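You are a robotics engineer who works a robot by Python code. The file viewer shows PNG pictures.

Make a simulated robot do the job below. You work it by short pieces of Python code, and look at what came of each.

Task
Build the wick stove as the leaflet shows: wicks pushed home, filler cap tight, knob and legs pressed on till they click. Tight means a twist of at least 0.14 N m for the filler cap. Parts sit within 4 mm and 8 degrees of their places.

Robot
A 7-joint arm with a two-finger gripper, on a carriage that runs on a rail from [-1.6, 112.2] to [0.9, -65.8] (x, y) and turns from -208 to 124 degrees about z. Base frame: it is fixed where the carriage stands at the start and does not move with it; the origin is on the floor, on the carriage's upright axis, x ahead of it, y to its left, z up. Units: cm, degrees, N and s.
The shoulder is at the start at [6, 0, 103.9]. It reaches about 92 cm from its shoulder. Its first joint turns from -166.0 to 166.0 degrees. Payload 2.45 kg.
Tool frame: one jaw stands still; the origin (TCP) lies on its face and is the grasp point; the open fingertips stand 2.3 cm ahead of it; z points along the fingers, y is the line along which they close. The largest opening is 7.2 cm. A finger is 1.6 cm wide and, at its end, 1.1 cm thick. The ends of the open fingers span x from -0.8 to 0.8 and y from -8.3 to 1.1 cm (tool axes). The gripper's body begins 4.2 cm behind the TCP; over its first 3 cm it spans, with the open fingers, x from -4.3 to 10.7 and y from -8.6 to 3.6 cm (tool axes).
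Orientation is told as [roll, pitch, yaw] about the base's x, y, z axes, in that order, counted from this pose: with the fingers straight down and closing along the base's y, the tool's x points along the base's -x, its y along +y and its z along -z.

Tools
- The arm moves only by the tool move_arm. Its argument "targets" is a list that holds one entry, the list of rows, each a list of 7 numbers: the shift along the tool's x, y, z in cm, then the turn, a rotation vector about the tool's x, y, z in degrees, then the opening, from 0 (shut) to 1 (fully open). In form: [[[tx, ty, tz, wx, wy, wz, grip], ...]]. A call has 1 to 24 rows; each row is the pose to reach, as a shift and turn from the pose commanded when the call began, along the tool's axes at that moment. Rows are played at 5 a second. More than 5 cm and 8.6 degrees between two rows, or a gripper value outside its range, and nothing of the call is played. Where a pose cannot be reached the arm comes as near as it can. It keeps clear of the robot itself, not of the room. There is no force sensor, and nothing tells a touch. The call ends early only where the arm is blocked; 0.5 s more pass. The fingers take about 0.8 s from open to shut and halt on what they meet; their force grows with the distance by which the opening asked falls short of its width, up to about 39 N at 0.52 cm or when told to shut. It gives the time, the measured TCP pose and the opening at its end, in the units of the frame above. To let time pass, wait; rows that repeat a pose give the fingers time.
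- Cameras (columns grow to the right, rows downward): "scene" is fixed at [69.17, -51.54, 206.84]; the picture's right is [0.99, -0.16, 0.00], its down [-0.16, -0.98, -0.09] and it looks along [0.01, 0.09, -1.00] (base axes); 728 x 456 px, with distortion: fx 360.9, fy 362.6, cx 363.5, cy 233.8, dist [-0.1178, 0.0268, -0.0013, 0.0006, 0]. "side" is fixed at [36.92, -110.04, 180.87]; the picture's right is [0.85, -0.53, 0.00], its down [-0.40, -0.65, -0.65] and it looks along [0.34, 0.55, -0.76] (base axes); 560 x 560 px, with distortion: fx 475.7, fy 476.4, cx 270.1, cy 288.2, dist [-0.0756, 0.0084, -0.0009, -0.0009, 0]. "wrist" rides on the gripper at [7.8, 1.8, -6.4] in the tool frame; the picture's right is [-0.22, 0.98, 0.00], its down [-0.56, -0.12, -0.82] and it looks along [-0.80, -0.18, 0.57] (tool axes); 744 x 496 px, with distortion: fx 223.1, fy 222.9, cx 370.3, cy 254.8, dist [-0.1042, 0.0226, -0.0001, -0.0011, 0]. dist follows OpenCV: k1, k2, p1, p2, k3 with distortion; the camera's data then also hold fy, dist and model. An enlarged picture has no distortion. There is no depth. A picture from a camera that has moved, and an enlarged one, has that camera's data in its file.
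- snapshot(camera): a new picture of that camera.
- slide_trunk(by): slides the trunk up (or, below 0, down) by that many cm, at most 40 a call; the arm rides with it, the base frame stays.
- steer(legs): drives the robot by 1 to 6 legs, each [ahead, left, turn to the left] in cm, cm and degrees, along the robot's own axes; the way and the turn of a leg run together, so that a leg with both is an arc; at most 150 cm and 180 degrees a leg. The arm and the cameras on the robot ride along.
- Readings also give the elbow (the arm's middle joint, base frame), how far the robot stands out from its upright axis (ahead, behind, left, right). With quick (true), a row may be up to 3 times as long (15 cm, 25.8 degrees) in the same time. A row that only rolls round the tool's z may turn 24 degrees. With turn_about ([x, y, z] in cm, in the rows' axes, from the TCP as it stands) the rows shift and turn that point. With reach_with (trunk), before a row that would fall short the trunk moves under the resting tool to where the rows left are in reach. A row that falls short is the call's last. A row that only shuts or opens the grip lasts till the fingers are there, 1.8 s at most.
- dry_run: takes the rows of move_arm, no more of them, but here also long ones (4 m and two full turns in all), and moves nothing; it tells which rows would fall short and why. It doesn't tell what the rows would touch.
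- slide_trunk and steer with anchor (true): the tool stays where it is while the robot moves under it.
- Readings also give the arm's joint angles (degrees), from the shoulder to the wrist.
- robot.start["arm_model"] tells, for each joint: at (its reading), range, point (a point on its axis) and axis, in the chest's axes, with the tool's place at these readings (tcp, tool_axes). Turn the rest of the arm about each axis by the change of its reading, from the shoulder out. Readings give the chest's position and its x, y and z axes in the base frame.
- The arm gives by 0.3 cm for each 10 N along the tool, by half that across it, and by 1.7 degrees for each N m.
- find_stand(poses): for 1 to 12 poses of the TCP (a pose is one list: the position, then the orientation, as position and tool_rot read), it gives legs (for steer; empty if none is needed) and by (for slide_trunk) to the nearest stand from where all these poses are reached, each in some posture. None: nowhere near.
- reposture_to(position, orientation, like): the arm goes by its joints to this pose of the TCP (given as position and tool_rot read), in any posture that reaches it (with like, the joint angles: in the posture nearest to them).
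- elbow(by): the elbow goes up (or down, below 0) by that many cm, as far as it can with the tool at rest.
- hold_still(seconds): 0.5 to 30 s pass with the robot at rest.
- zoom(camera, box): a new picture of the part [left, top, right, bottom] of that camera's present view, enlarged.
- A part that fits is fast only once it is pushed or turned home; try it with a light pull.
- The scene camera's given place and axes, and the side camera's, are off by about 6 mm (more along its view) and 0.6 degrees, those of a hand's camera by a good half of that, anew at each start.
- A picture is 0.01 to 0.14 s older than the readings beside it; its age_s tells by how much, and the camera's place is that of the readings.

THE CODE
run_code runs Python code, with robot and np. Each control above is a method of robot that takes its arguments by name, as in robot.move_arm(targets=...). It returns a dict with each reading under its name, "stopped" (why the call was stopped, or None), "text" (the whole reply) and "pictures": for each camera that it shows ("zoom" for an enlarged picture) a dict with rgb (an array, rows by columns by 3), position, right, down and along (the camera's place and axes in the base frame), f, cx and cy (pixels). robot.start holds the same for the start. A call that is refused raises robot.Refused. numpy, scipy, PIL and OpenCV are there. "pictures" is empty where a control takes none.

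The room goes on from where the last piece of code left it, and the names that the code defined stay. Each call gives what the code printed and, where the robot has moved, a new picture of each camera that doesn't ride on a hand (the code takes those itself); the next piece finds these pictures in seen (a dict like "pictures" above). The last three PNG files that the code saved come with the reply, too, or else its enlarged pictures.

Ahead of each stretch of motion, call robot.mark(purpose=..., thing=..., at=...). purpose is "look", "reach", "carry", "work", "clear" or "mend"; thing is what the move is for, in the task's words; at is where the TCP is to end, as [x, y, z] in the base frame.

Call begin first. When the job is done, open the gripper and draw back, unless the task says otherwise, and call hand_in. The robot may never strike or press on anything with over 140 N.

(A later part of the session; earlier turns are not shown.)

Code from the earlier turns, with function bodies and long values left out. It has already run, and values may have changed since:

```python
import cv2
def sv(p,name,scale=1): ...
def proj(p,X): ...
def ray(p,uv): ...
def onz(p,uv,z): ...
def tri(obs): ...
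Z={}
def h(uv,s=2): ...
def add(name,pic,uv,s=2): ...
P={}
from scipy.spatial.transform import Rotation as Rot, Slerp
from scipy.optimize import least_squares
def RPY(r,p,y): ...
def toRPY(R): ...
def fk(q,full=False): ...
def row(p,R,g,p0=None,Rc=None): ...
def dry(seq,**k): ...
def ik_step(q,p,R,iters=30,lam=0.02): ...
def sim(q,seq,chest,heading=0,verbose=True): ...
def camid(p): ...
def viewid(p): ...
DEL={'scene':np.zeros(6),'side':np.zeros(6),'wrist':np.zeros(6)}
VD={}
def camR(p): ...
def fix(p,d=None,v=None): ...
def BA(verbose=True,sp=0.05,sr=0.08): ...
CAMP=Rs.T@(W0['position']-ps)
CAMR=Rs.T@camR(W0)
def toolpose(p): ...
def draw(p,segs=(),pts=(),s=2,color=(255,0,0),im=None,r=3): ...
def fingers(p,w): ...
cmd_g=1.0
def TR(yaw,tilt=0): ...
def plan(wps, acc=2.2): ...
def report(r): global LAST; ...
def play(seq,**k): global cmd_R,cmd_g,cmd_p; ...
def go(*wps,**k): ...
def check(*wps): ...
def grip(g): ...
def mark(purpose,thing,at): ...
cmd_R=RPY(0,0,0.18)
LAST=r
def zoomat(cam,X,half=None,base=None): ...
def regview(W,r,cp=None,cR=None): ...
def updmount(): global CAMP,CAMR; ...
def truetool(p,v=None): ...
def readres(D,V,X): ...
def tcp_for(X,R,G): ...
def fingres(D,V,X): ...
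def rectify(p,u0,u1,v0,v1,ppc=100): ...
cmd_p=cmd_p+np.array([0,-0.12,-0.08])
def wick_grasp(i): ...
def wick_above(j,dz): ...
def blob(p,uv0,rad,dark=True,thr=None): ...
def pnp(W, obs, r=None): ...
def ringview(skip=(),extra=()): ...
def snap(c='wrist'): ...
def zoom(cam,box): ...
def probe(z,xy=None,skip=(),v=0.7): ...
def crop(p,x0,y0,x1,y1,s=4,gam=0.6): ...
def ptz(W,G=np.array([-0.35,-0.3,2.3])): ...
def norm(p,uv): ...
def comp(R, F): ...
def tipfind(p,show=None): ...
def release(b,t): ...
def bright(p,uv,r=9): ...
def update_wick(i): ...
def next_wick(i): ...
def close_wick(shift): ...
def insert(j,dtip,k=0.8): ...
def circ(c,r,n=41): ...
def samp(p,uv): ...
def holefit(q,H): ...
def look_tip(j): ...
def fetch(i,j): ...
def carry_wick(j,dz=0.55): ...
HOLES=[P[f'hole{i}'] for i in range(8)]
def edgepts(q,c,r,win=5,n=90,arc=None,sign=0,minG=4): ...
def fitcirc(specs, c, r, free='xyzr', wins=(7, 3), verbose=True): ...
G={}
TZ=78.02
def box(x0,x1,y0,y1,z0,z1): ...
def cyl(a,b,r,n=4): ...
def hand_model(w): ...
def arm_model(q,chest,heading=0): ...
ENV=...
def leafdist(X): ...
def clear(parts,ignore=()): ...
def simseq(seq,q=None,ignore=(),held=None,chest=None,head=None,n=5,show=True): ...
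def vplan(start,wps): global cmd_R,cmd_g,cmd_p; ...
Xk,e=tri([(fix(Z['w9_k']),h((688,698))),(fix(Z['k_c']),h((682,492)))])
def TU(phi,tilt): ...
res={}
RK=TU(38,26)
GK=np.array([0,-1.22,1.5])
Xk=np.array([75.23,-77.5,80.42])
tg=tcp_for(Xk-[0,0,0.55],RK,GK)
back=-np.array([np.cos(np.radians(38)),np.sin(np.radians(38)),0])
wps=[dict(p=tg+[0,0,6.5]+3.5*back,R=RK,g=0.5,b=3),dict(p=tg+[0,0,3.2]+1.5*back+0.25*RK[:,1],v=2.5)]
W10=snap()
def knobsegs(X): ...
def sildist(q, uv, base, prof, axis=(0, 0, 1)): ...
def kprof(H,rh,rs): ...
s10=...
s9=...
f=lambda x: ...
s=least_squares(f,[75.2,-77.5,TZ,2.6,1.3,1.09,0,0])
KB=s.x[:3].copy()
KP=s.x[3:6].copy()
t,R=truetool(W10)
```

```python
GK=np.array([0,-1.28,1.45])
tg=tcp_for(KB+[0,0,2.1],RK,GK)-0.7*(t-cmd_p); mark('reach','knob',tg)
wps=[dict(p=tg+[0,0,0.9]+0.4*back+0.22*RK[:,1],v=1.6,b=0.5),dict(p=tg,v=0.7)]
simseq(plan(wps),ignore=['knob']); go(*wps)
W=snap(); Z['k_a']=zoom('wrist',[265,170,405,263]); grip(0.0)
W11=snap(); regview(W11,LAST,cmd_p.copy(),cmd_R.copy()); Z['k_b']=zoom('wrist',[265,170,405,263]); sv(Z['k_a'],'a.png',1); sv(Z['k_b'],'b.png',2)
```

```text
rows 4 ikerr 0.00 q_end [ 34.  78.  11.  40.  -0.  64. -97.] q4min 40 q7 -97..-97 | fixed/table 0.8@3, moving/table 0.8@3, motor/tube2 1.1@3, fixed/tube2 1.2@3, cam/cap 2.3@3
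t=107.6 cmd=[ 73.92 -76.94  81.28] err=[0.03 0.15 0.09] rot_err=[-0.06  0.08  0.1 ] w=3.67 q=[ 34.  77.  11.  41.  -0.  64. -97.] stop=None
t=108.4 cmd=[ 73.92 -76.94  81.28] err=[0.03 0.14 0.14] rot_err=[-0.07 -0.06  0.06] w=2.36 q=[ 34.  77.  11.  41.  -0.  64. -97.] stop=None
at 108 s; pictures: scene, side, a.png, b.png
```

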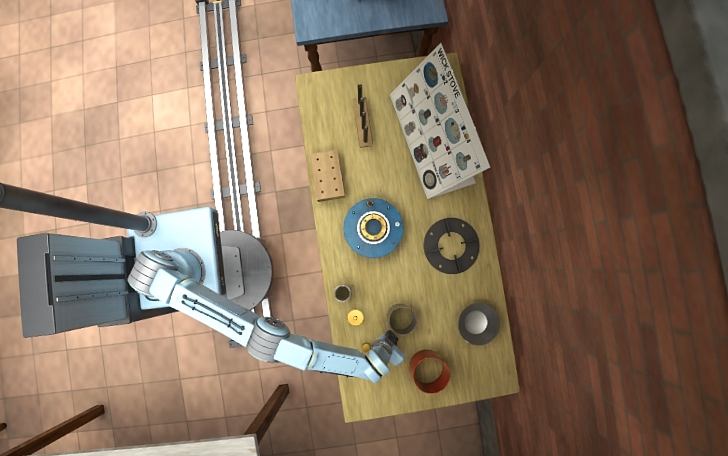

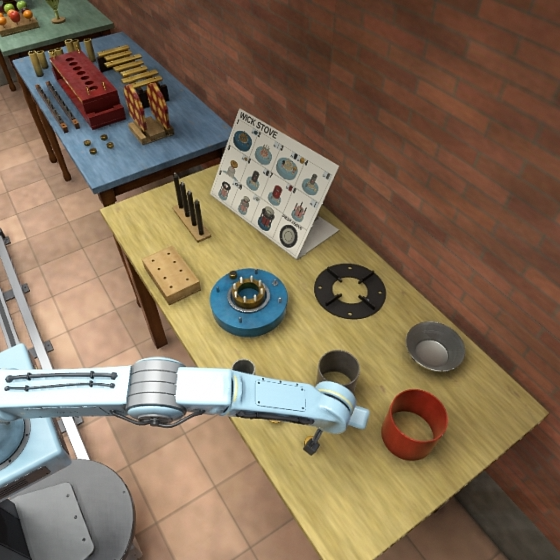

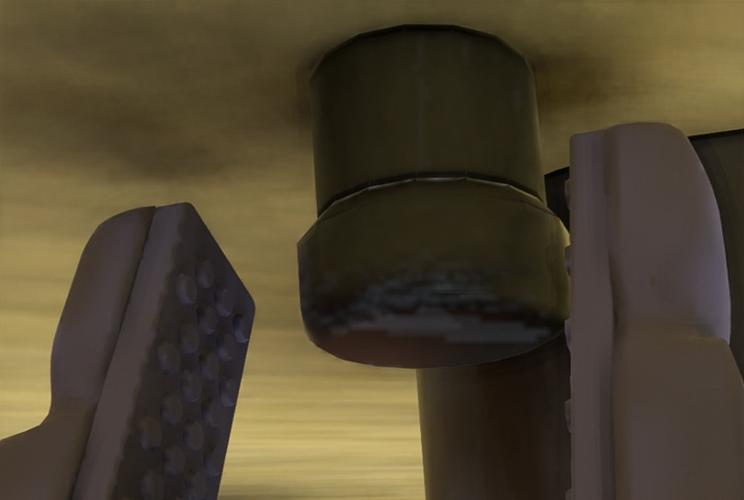

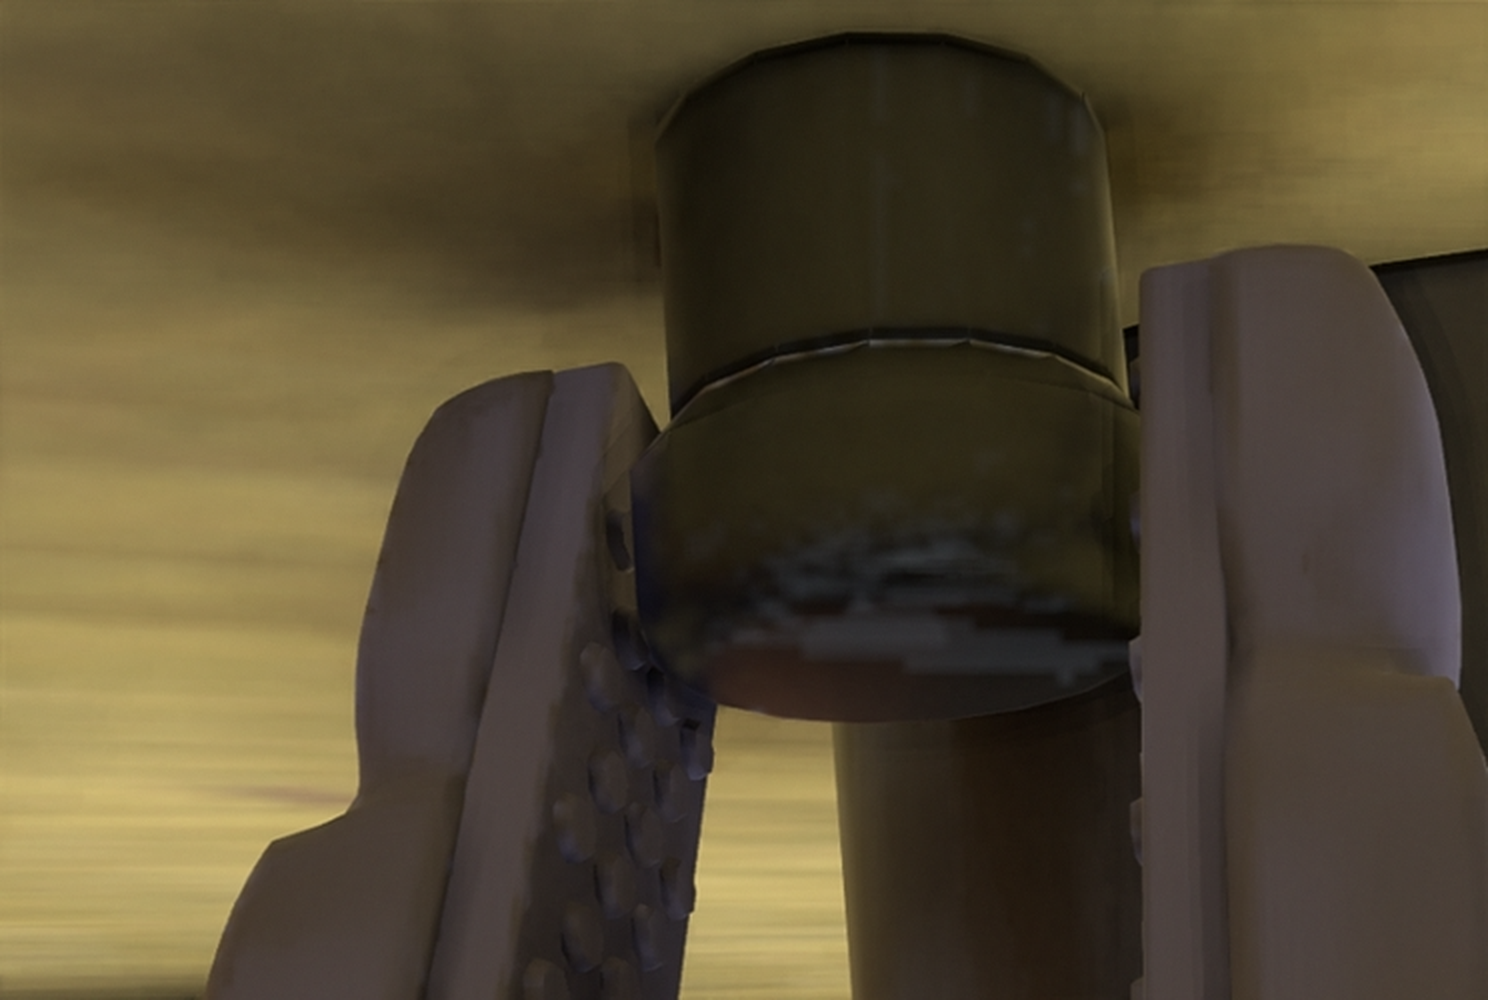

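```python
def toolcam(p):
    # the picture's camera in the tool frame
    M=CAMR@Rot.from_rotvec(np.radians(DEL['wrist'][3:])).as_matrix(); o=dict(p); o['position']=CAMP+CAMR@DEL['wrist'][:3]; o['right'],o['down'],o['along']=M.T; return o
sk=h([(683,95),(755,53),(846,33),(942,34),(1028,56),(1085,95),(657,160),(664,280),(670,400),(1108,160),(1118,280),(1127,380),(631,480),(635,560),(760,712),(860,722),(960,717),(1060,698)])
up=RK.T@[0,0,1.]
f=lambda x: sildist(toolcam(Z['k_b']),sk,x[:3],kprof(*KP),up+x[3]*np.cross([0,1,0],up)+x[4]*np.array([0,1,0]))
x0=np.r_[GK-2.1*up,0,0]
s=least_squares(lambda x:np.r_[f(x),0.3*x[3:]],x0); print(s.x,np.std(s.fun),'planned',x0); KT=s.x[:3].copy()
pnp(W11,[]); t,R=truetool(W11); print('base in world',t+R@KT)
RK2=TU(60,26); SP=np.array([82.38,-39.14,84.79])
hov=tcp_for(SP+[0,0,0.55],RK2,KT); mark('carry','knob',hov-[0,0,2.0])
held=np.vstack([circ([0,0,z],1.28) for z in (0,2.6)])@RK+KT
wps=[dict(p=cmd_p+[0,0,2.5]+0.9*back,v=2,b=1),dict(p=cmd_p+[0,0,13]+2.0*back,b=3),dict(p=hov+[0,0,7.5],R=RK2,b=3.5),dict(p=hov+[0,0,1.5],v=3,b=0.5),dict(p=hov,v=0.9)]
ENV.pop('knob'); cg=cmd_g; cmd_g=0.33; simseq(plan(wps)[1:],ignore=['spindle'],held=held,n=8); cmd_g=cg; check(*wps)
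```

```text
[ 0.95 -1.18  3.31  0.02 -0.01] 0.0033782137880004324 planned [ 0.92 -1.28  3.34  0.    0.  ]
pnp n=0 rms=0.00 true-cmd [0.07 0.09 0.16] rot [-0.09  0.02  0.13]
base in world [ 75.18 -77.41  78.05]
 rows 16 ikerr 0.00 q_end [  5.  70.  13.  45.  -4.  63. -85.] q4min 44 q7 -97..-85 | fixed/wicks 1.3@15, fixed/tube2 2.3@0, held/tank 2.4@15, held/tube2 2.5@0, held/wicks 2.8@13, moving/tube2 3.2@0, fixed/tank 3.4@15, moving/tank 3.4@15
17 rows; every row is in reach
at 108 s; pictures: scene, side
```

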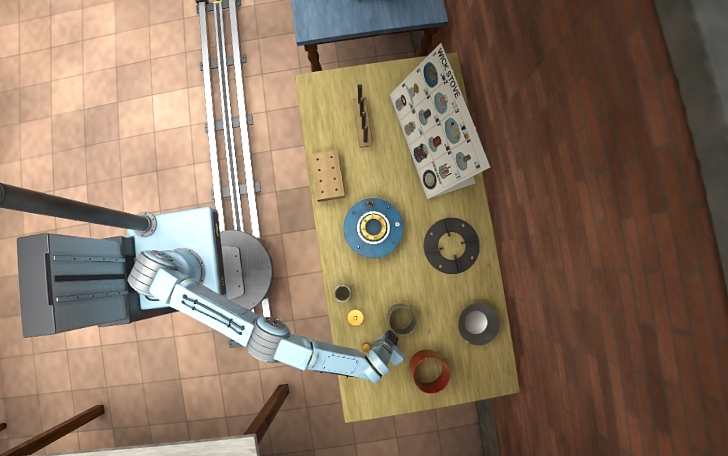

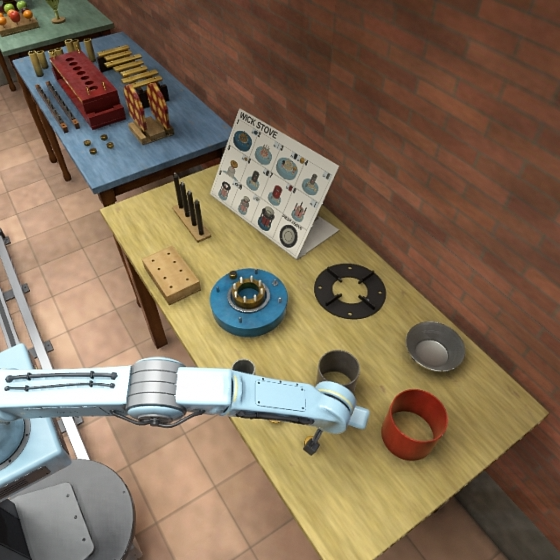

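```python
go(*wps)
W12=snap(); regview(W12,LAST,cmd_p.copy(),cmd_R.copy())
Z['k_c2']=zoom('wrist',[265,130,425,237]); Z['k_c3']=zoom('wrist',[140,60,620,380]); Z['k_sc']=zoomat('scene',SP)
t,R=truetool(W12)
im=draw(fix(Z['k_c2']),pts=[SP],segs=[circ(G['collar'][:3],0.77)]); im=draw(toolcam(Z['k_c2']),segs=[circ([0,0,z],r)@RK+KT for z,r in [(0,1.06),(1.64,1.28)]],im=im,color=(0,255,0)); sv(im,'a.png')
sv(draw(fix(Z['k_c3']),pts=[P[k] for k in ['spindle','stud0','stud1','stud2','stud3','neck']]+[x+[0,0,1.8] for x in HOLES]),'b.png')
sv(draw(fix(Z['k_sc']),pts=[SP],segs=[circ(SP+[0,0,0.55+2.4],1.28)]),'c.png')
```

```text
t=112.3 cmd=[ 81.06 -39.07  88.73] err=[0.13 0.15 0.17] rot_err=[0. 0. 0.] w=2.41 q=[  5.  70.  13.  45.  -4.  63. -85.] stop=None
at 112 s; pictures: scene, side, a.png, b.png, c.png
```

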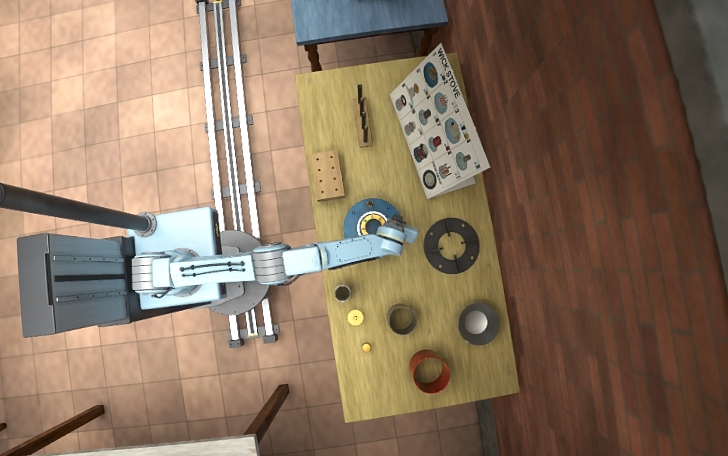

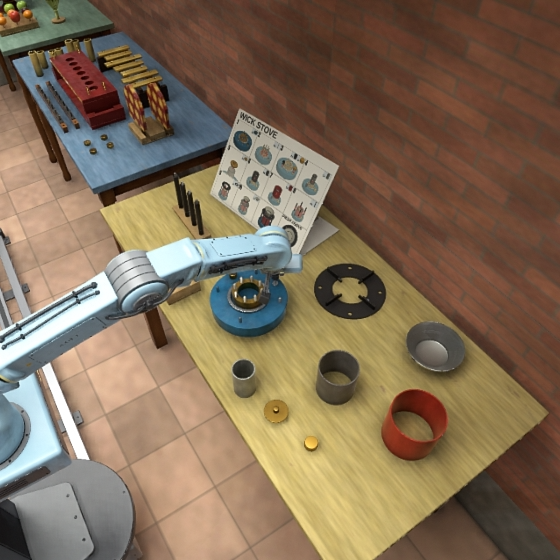

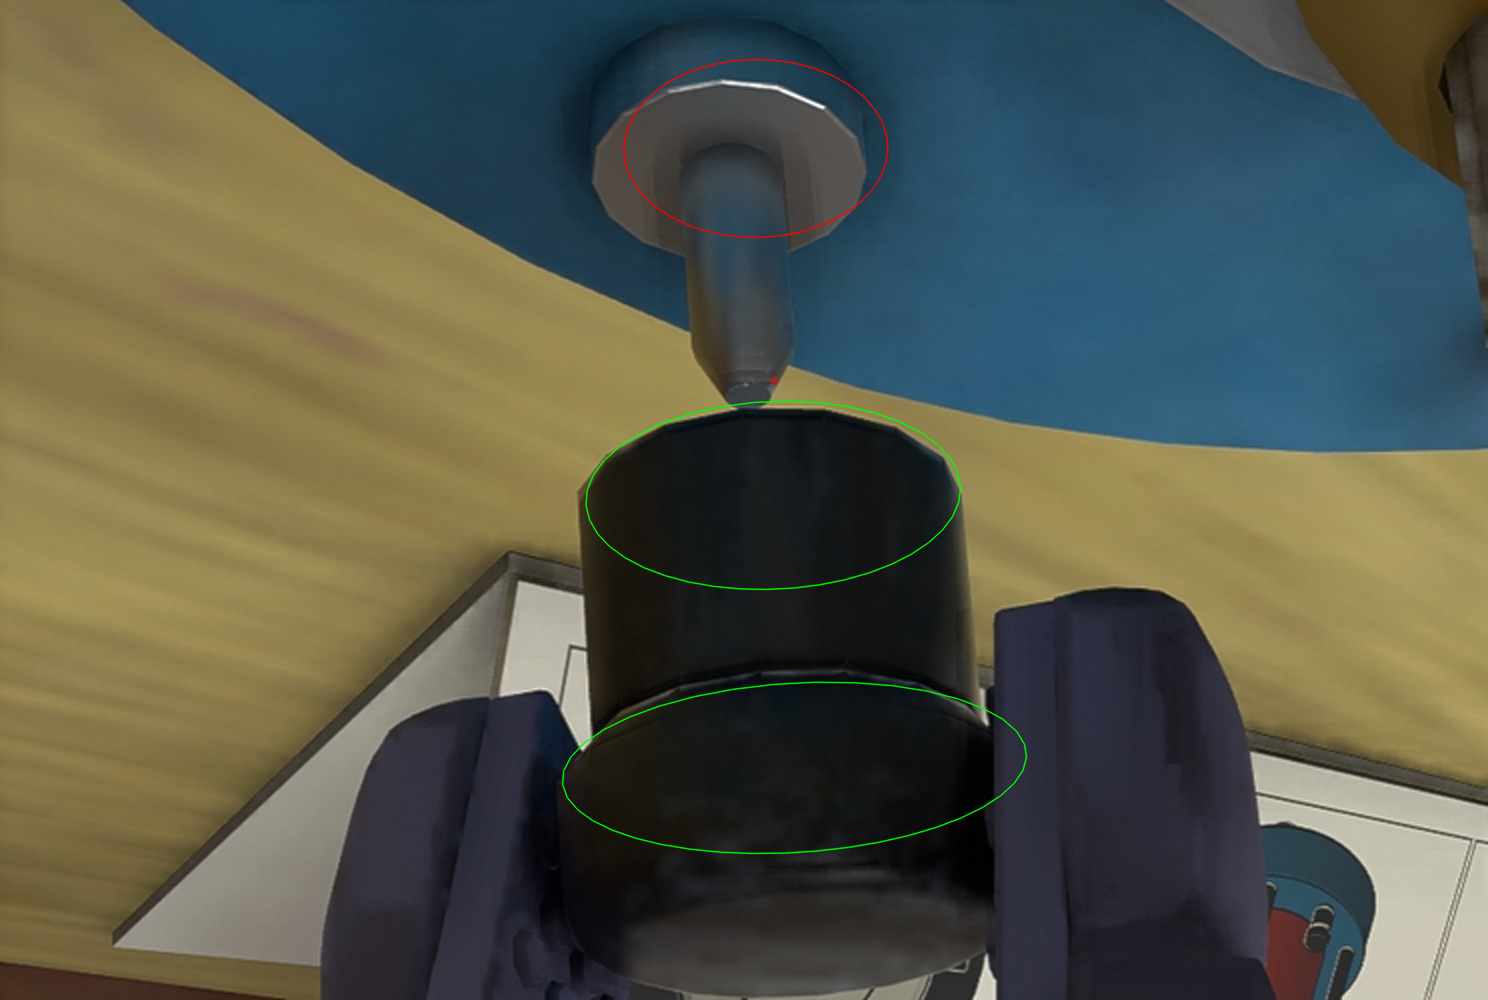

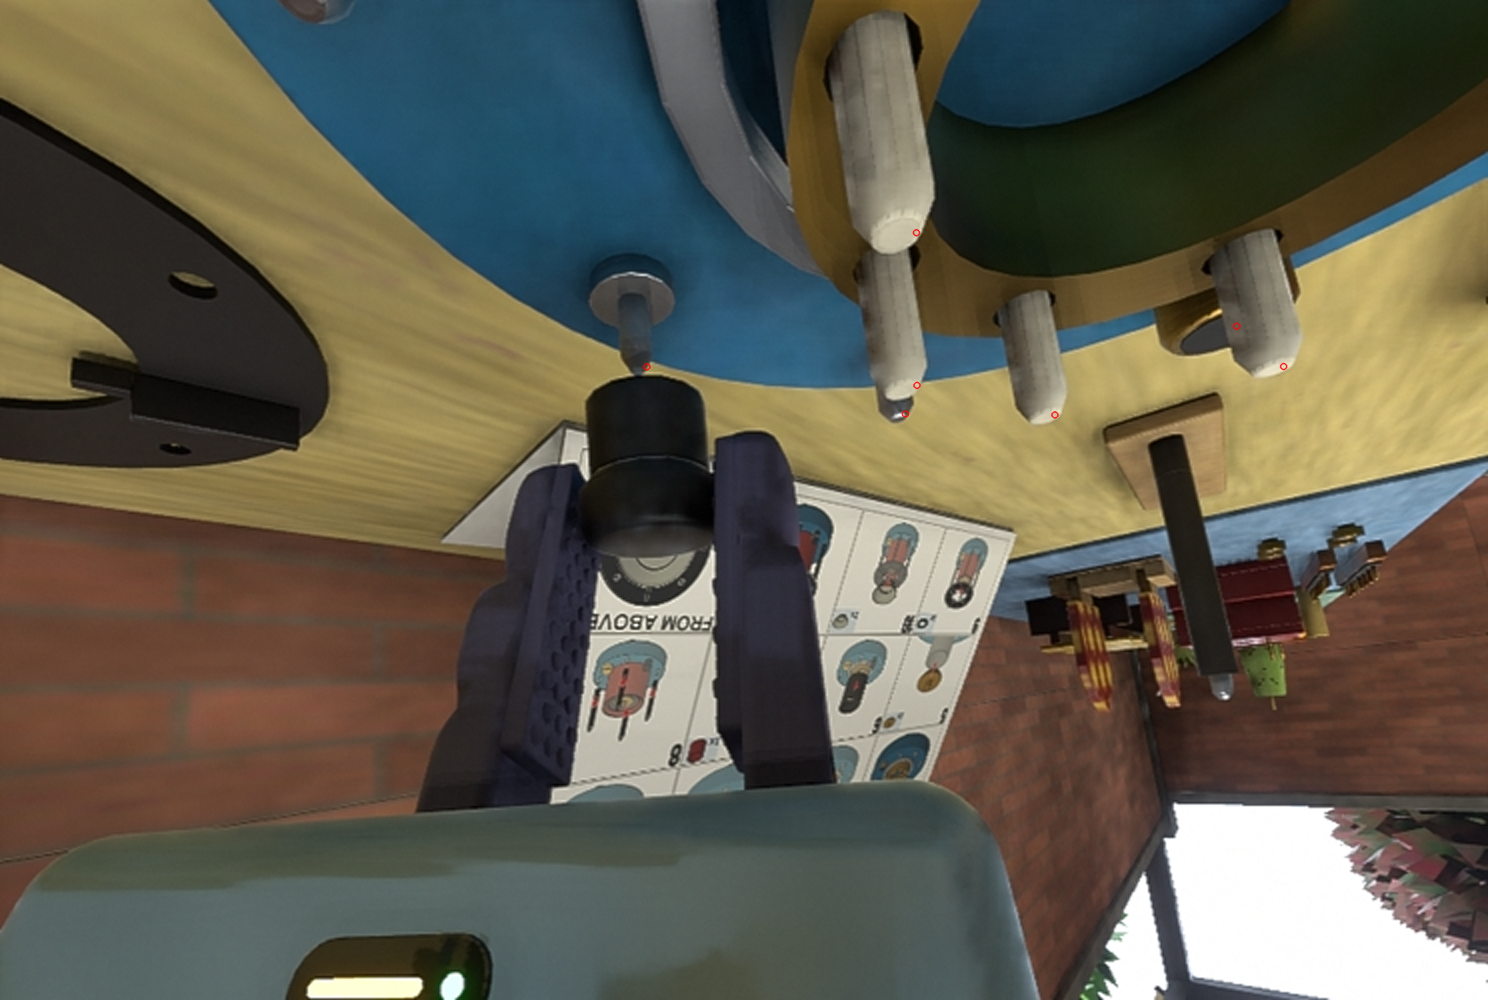

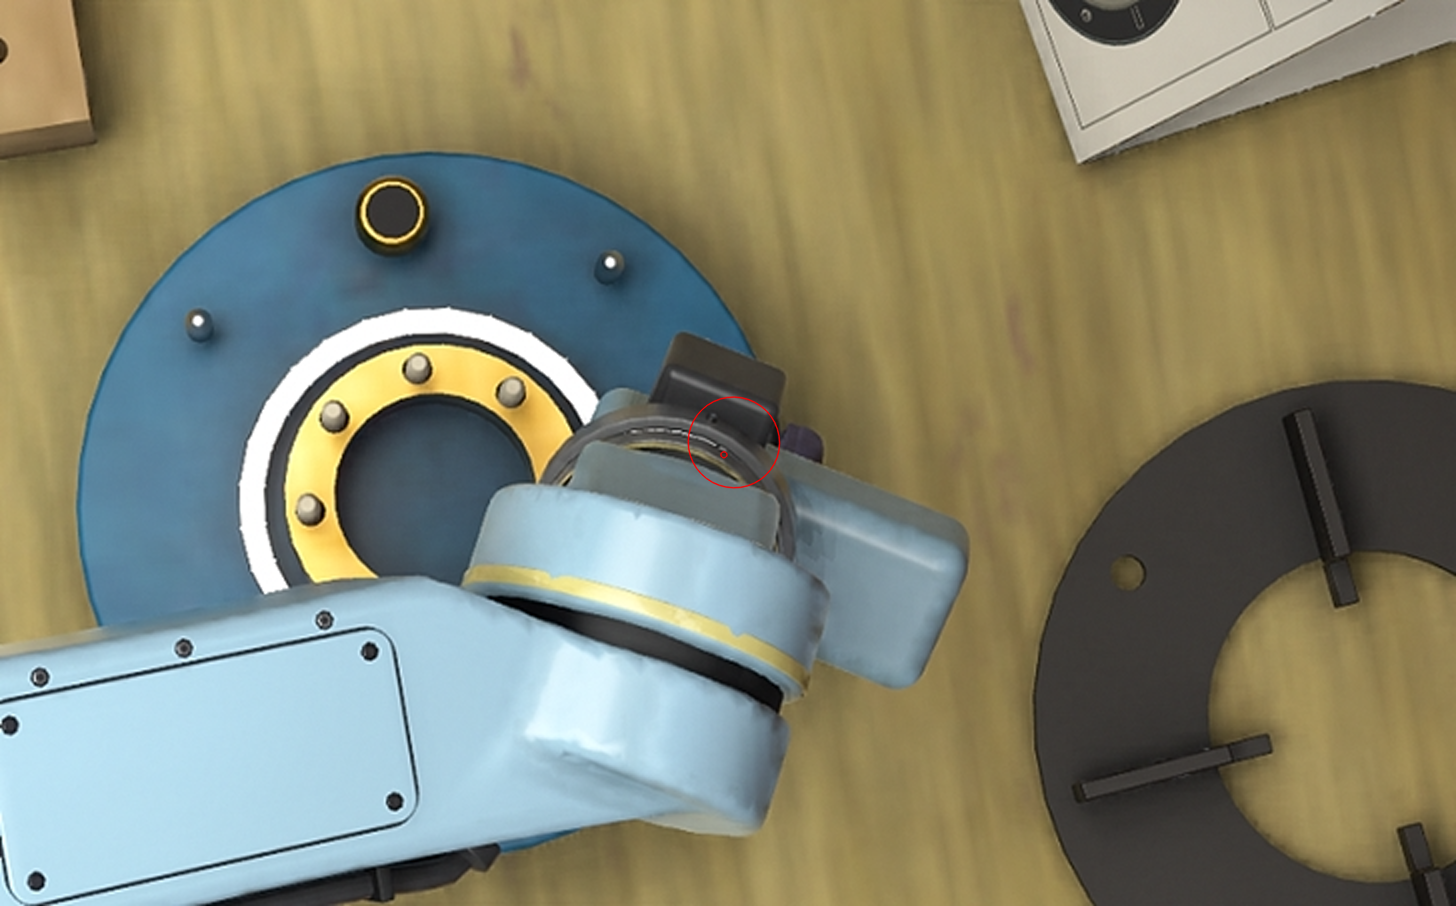

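```python
def pnp2(W,obs,circs=(),r=None,it=2):
    r=r or LAST; rp=np.array(r['position']); rR=RPY(*r['tool_rot']); data=[]
    def f(v):
        out=[v/[.1,.1,.1,.12,.12,.12]]
        t,R=truetool(W,v); out+=[(t-rp)/0.1,np.degrees(Rot.from_matrix(R@rR.T).as_rotvec())/0.12]
        for p,X,uv in obs:
            q=fix(p,None,v); out.append((proj(q,X)[0]-uv)/np.hypot(0.6,0.012*p['f']/np.linalg.norm(X-q['position'])))
        for p,c,e in data:
            q=fix(p,None,v); X=onz(q,e,c[2]); out.append((np.linalg.norm(X[:,:2]-c[:2],axis=1)-c[3])/0.02/np.sqrt(max(1,len(e)/6)))
        return np.concatenate(out)
    v=np.zeros(6)
    for k in range(it+1 if circs else 1):
        s=least_squares(f,v,loss='soft_l1',f_scale=1.5); v=s.x; VD[viewid(W)]=v
        if k<it and circs:
            data=[]
            for p,c,arc in circs:
                e=edgepts(fix(p),c[:3],c[3],win=5 if k==0 else 3,n=40,arc=arc)
                if len(e): data.append((p,np.array(c),e))
    sd=np.sqrt(np.diag(np.linalg.inv(s.jac.T@s.jac)))
    t,R=truetool(W); print('pnp rms=%.2f'%np.sqrt(np.mean(s.fun[12:]**2)),'sd',sd,'true-cmd',t-cmd_p,'rot',np.degrees(Rot.from_matrix(R@cmd_R.T).as_rotvec()))
    return t,R
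Z['k_st2']=zoomat('wrist',P['stud2'],base=W12); Z['k_st1']=zoomat('wrist',[P['stud1'],P['neck']],base=W12); Z['k_g']=zoomat('wrist',[P['gh0'],P['gh1']],base=W12)
obs=[(Z['k_c2'],P['spindle'],h((749,395))),(Z['k_c3'],P['gh0'],h((194,285))),(Z['k_c3'],P['gh1'],h((176,448))),(Z['k_c3'],P['leg3'],h((1225,697))),(Z['k_c3'],P['stud1'],h((899,417)))]
t,R=pnp2(W12,obs,[(Z['k_c2'],G['collar'],(130,350))])
sk2=h([(608,455),(668,426),(742,409),(822,409),(898,428),(945,461),(578,495),(585,600),(592,720),(963,510),(971,600),(980,700),(558,790),(640,985),(780,998),(900,985)])
f=lambda x: sildist(toolcam(Z['k_c2']),sk2,x[:3],kprof(*KP),up+x[3]*np.cross([0,1,0],up)+x[4]*np.array([0,1,0]))
s=least_squares(lambda x:np.r_[f(x),0.3*x[3:]],np.r_[KT,0,0]); print(s.x,np.std(s.fun)); KT2=s.x[:3]
print('knob base - spindle tip',t+R@KT2-P['spindle'],t+R@KT-P['spindle'])
sv(draw(fix(Z['k_st2']),pts=[P['stud2']],segs=[circ(P['stud2']-[0,0,1.77],0.4)]),'a.png'); sv(draw(fix(Z['k_c3']),pts=[P[k] for k in ['spindle','stud1','gh0','gh1','leg3']],segs=[circ(G[k][:3],G[k][3],90)[ii] for k,ii in [('brass_i',slice(0,50)),('brass_o',np.r_[75:90,0:45]),('steel_o',np.r_[75:90,0:30]),('collar',slice(0,90))]]),'b.png')
```

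```text
pnp rms=0.58 sd [0.02 0.03 0.03 0.08 0.05 0.06] true-cmd [-0.07  0.08  0.09] rot [ 0.04 -0.07  0.05]
[ 0.99 -1.19  3.26  0.02 -0.  ] 0.005194536191134879
knob base - spindle tip [-0.07  0.04  0.66] [-0.06  0.09  0.63]
at 112 s; pictures: a.png, b.png
```

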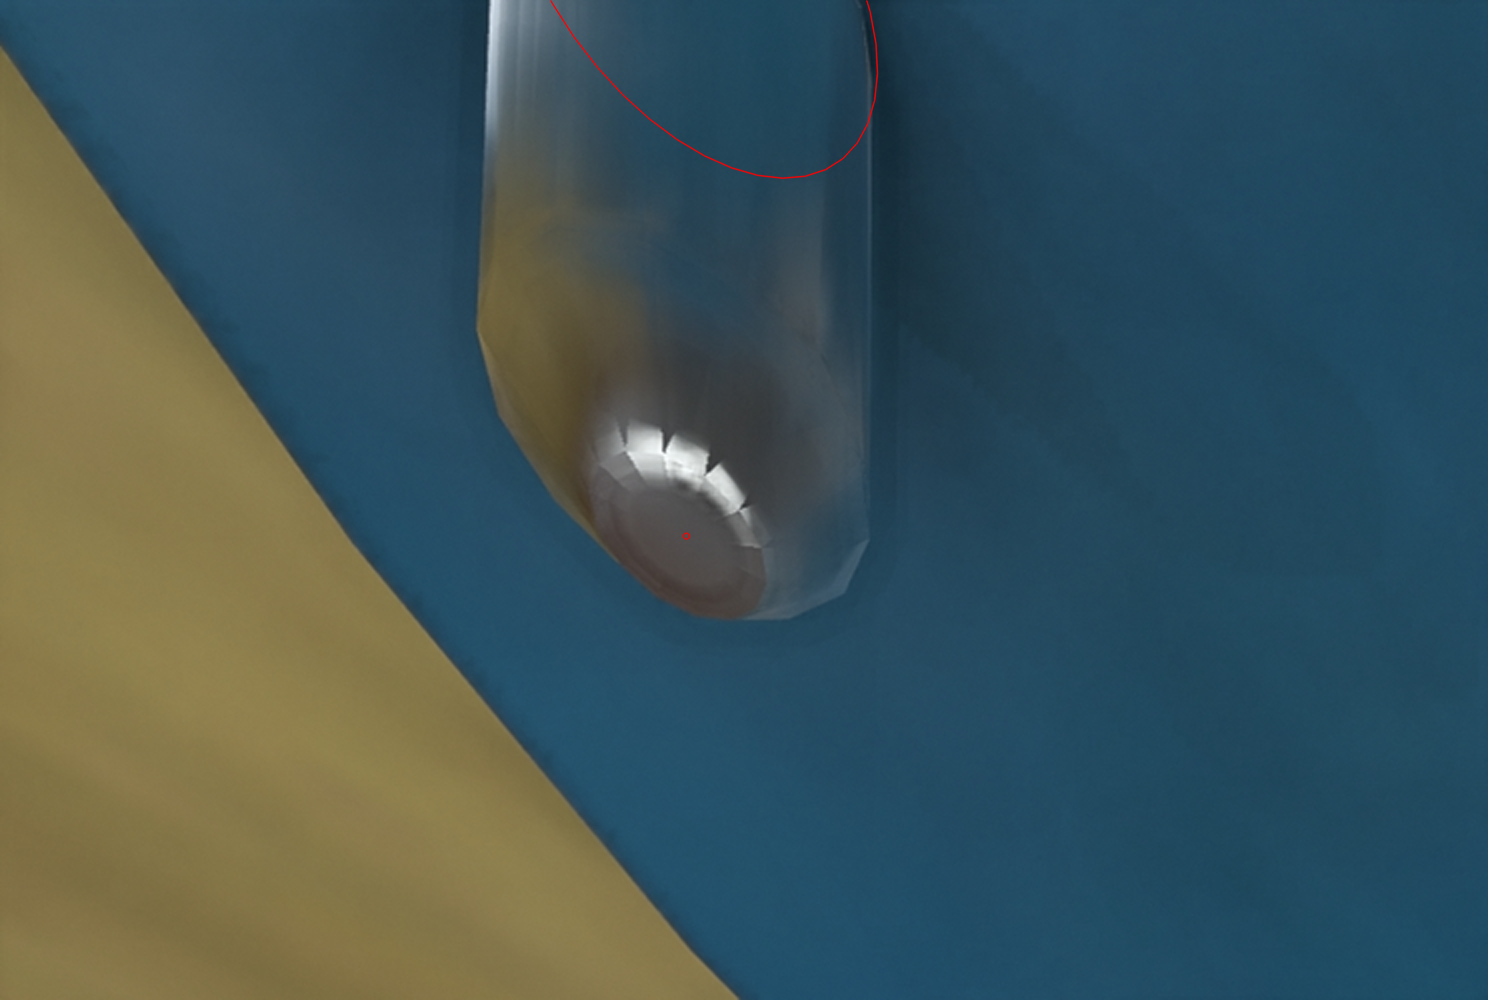

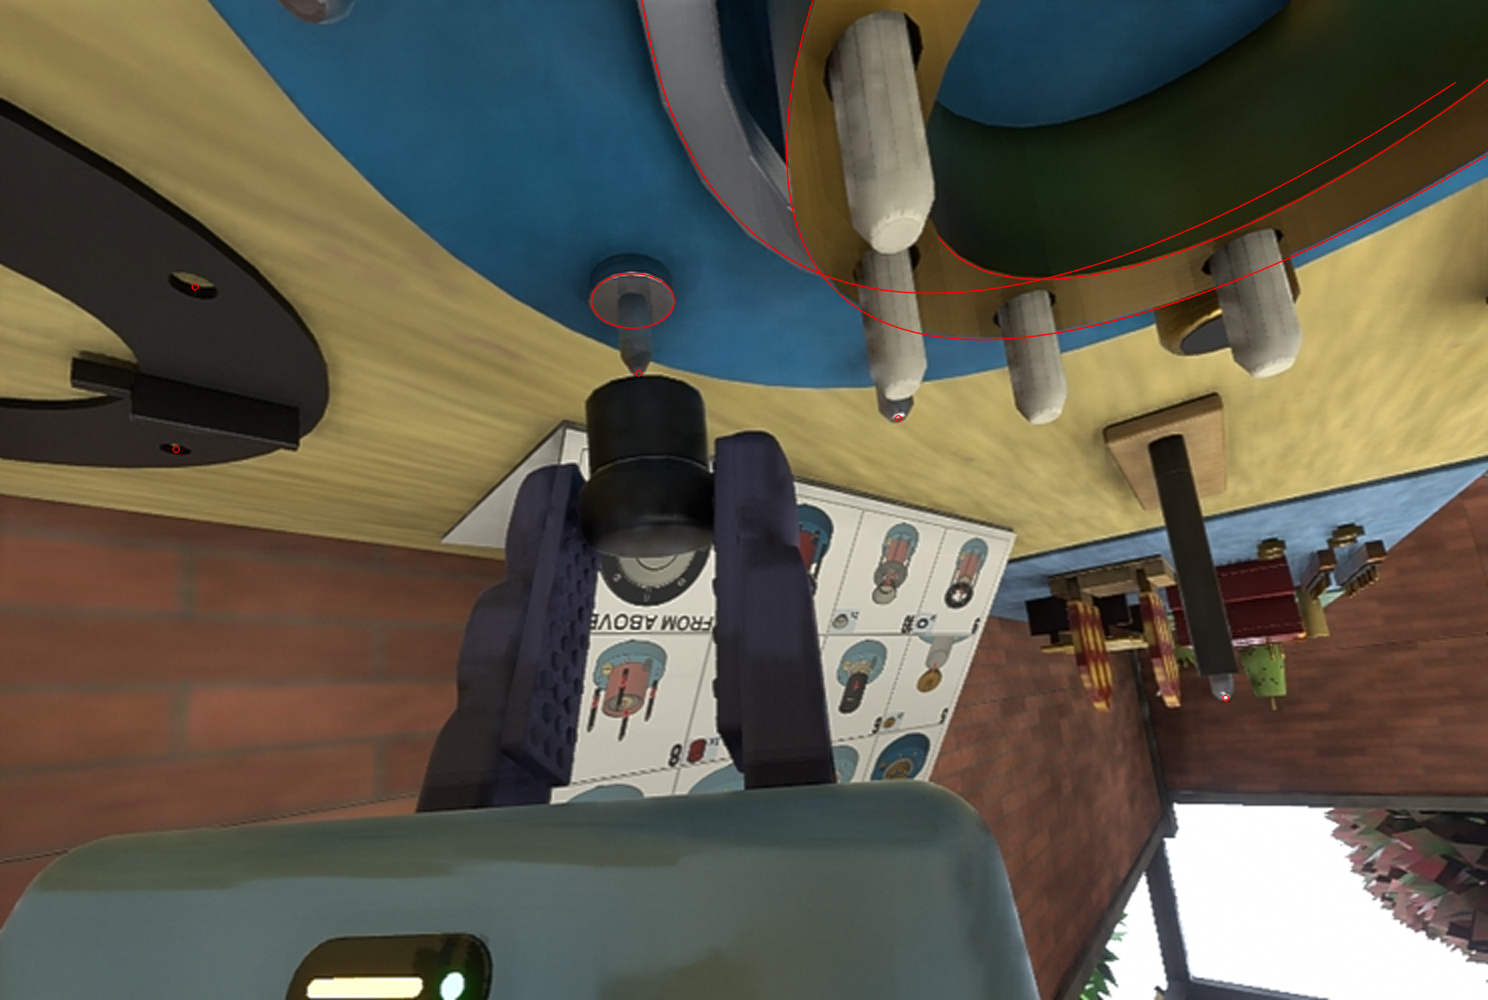

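```python
a=cmd_p+[0.05,-0.04,0]; homeK=np.array([a[0],a[1],cmd_p[2]+0.07-2.11]); mark('work','knob',homeK)
r=go(dict(p=a+[0,0,-0.4],v=0.5,b=0.1),dict(p=a+[0,0,-1.45],v=0.5))
W=snap(); Z['k_d']=zoom('wrist',[265,130,425,237]); sv(Z['k_d'],'a.png')
if r['position'][2]-cmd_p[2]<0.4:
    go(dict(p=homeK,v=0.4,b=0.1),dict(p=homeK+comp(RK2,[0,0,-30]),v=0.3))
    W=snap(); Z['k_e']=zoom('wrist',[265,130,425,237]); sv(Z['k_e'],'b.png',2); Z['k_e3']=zoom('wrist',[140,60,620,380])
    sv(draw(fix(Z['k_e3']),pts=[P[k] for k in ['stud1','gh0','gh1','leg3']]),'c.png')
```

```text
t=113.2 cmd=[ 81.11 -39.11  87.28] err=[-0.05  0.11  0.02] rot_err=[0.04 0.08 0.04] w=2.41 q=[  5.  71.  13.  45.  -4.  62. -85.] stop=None
t=114.5 cmd=[ 81.2  -38.95  85.88] err=[-0.09 -0.2   0.84] rot_err=[-0.18 -0.31  0.02] w=2.41 q=[  5.  71.  13.  45.  -3.  61. -85.] stop=None
at 115 s; pictures: scene, side, a.png, b.png, c.png
```

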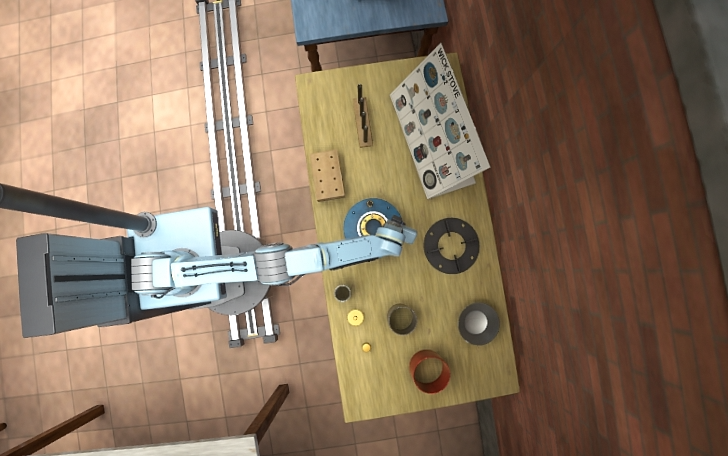

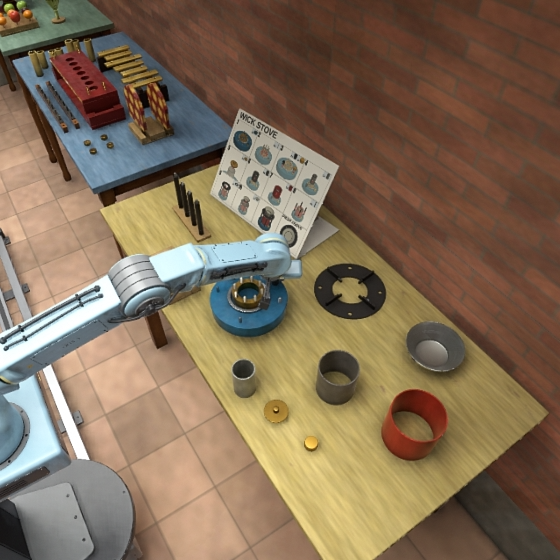

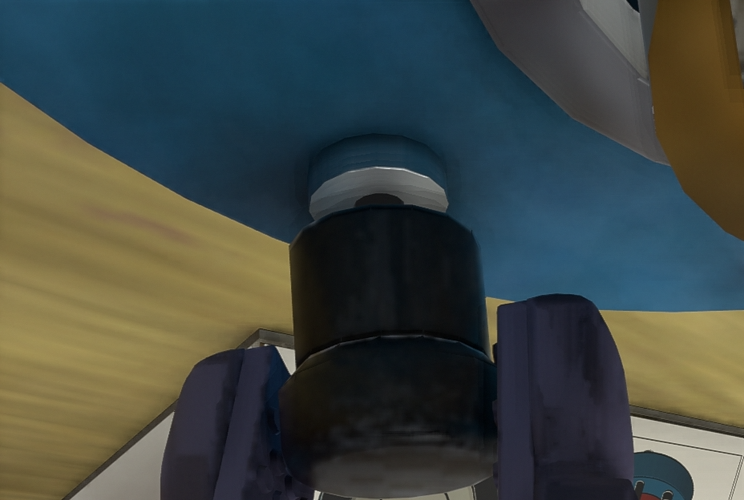

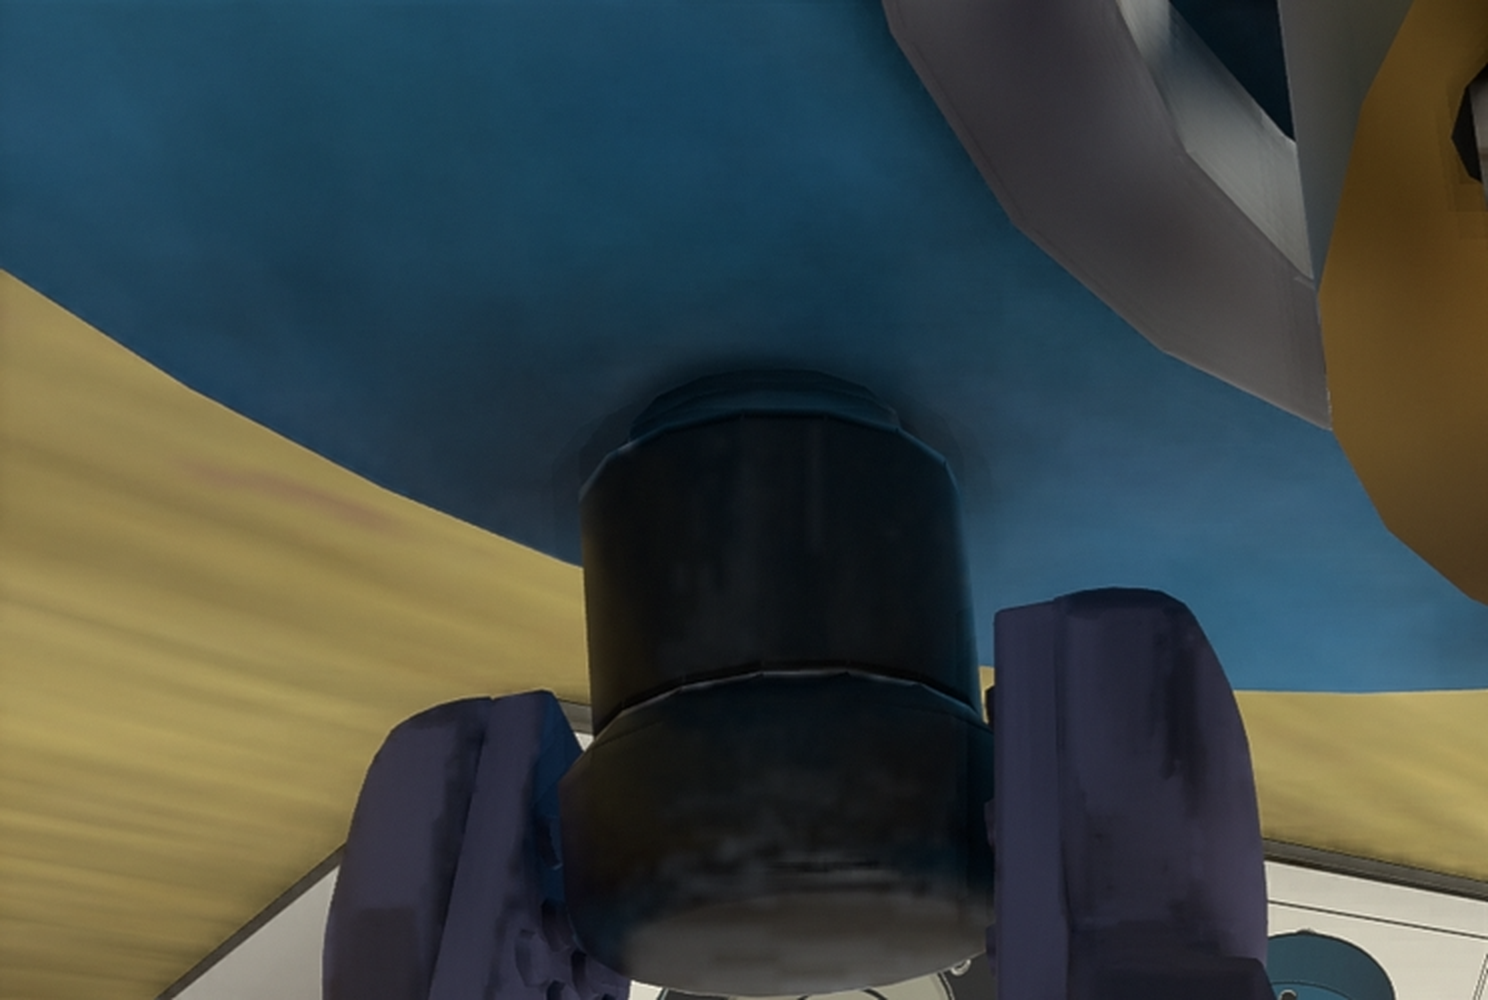

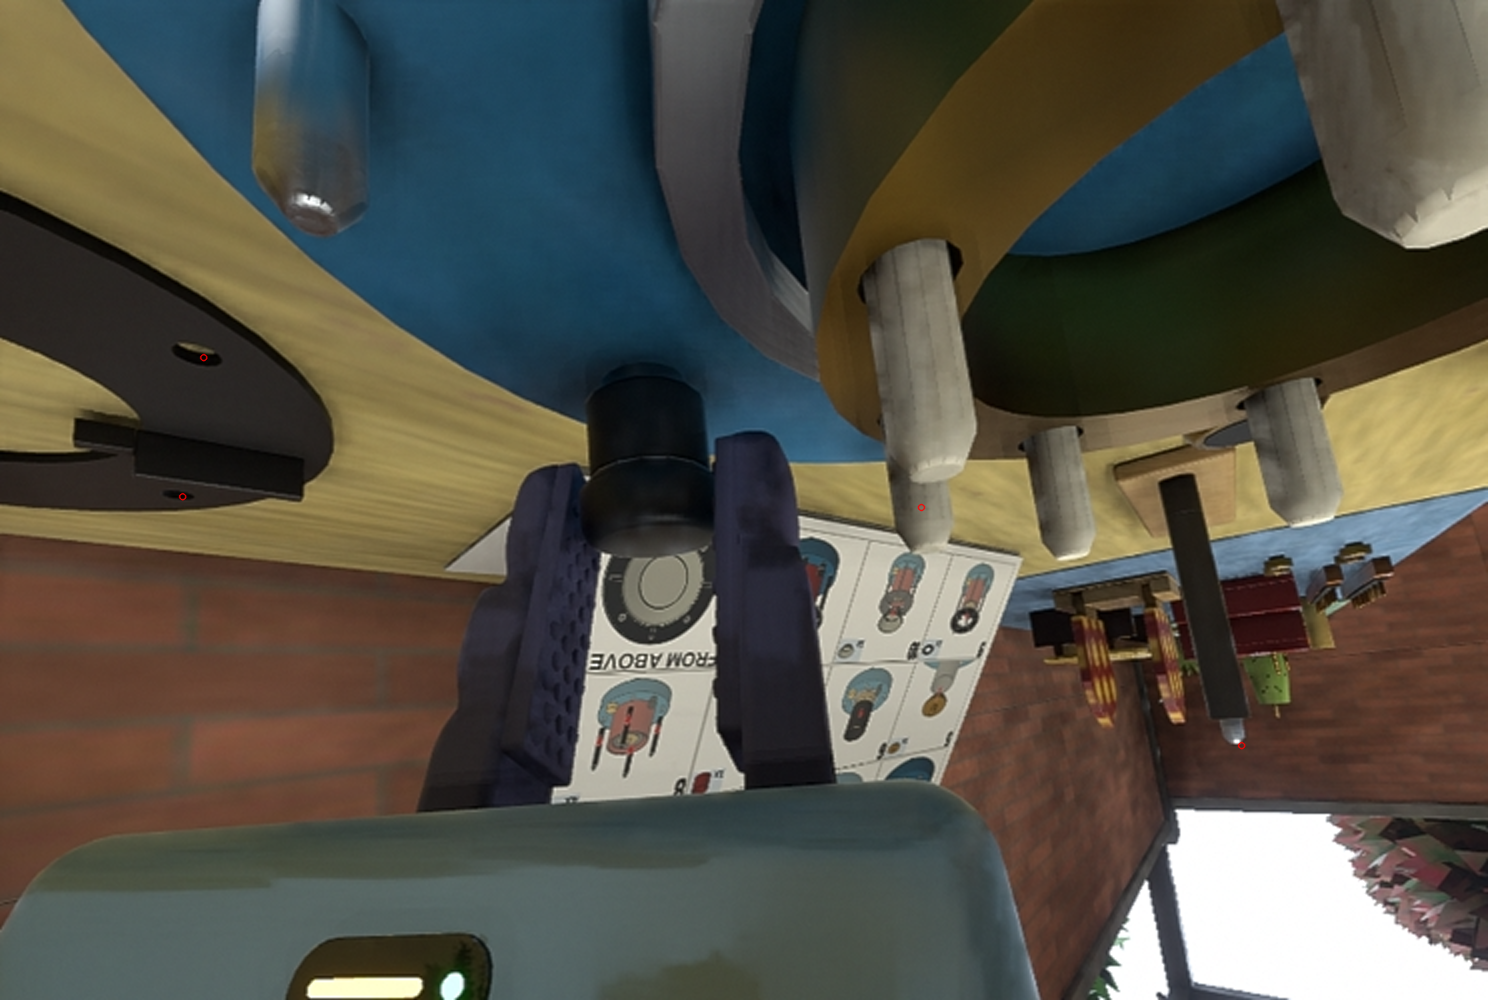

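```python
obs=[(Z['k_e3'],P['stud2'],h((314,218))),(Z['k_e3'],P['gh0'],h((197,354))),(Z['k_e3'],P['gh1'],h((178,495))),(Z['k_e3'],P['leg3'],h((1236,741)))]
t,R=pnp2(W,obs,[(Z['k_e3'],G['brass_i'],(-40,100)),(Z['k_e3'],G['steel_o'],(-70,-10))]); print('knob base z',(t+R@KT2)[2],'collar',G['collar'][2])
homeK=np.array([a[0],a[1],t[2]-0.02])
go(dict(p=homeK+[0,0,0.19],v=0.45))
W=snap(); Z['k_f']=zoom('wrist',[265,130,425,237]); Z['k_f3']=zoom('wrist',[140,60,620,380]); sv(Z['k_f'],'b.png',2)
def track(pa,pb,uv,r=18,R=14):
    ua=np.round(uv).astype(int); T=pa['rgb'][ua[1]-r:ua[1]+r+1,ua[0]-r:ua[0]+r+1]; S=pb['rgb'][ua[1]-r-R:ua[1]+r+R+1,ua[0]-r-R:ua[0]+r+R+1]
    m=cv2.matchTemplate(np.ascontiguousarray(S),np.ascontiguousarray(T),cv2.TM_CCOEFF_NORMED); m=cv2.resize(m,None,fx=8,fy=8,interpolation=cv2.INTER_CUBIC)
    y,x=np.unravel_index(m.argmax(),m.shape); return np.array([(x+.5)/8-.5-R,(y+.5)/8-.5-R])
obs2=[(Z['k_f3'],X,uv+track(p,Z['k_f3'],uv)) for p,X,uv in obs]; print([o2[2]-o[2] for o,o2 in zip(obs,obs2)])
t2,R2=pnp2(W,obs2,[(Z['k_f3'],G['brass_i'],(-40,100)),(Z['k_f3'],G['steel_o'],(-70,-10))]); print('knob base z',(t2+R2@KT2)[2], 'tcp rise',t2[2]-t[2])
```

```text
pnp rms=1.18 sd [0.01 0.01 0.02 0.07 0.05 0.05] true-cmd [-0.23 -0.11  0.88] rot [-0.05 -0.27 -0.09]
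knob base z 83.39923588583979 collar 83.3281224814753
t=115.4 cmd=[ 81.11 -39.11  86.93] err=[ 0.01 -0.04 -0.2 ] rot_err=[-0.13 -0.03 -0.14] w=2.41 q=[  5.  71.  13.  45.  -3.  61. -85.] stop=None
[array([ 0.06, -0.69]), array([-0.31,  0.69]), array([-0.19,  0.81]), array([-0.06, -0.06])]
pnp rms=1.14 sd [0.01 0.01 0.02 0.07 0.05 0.05] true-cmd [-0.14  0.04 -0.16] rot [-0.06 -0.06 -0.06]
knob base z 83.40075673255302 tcp rise 0.006180604103391829
at 115 s; pictures: scene, side, b.png
```

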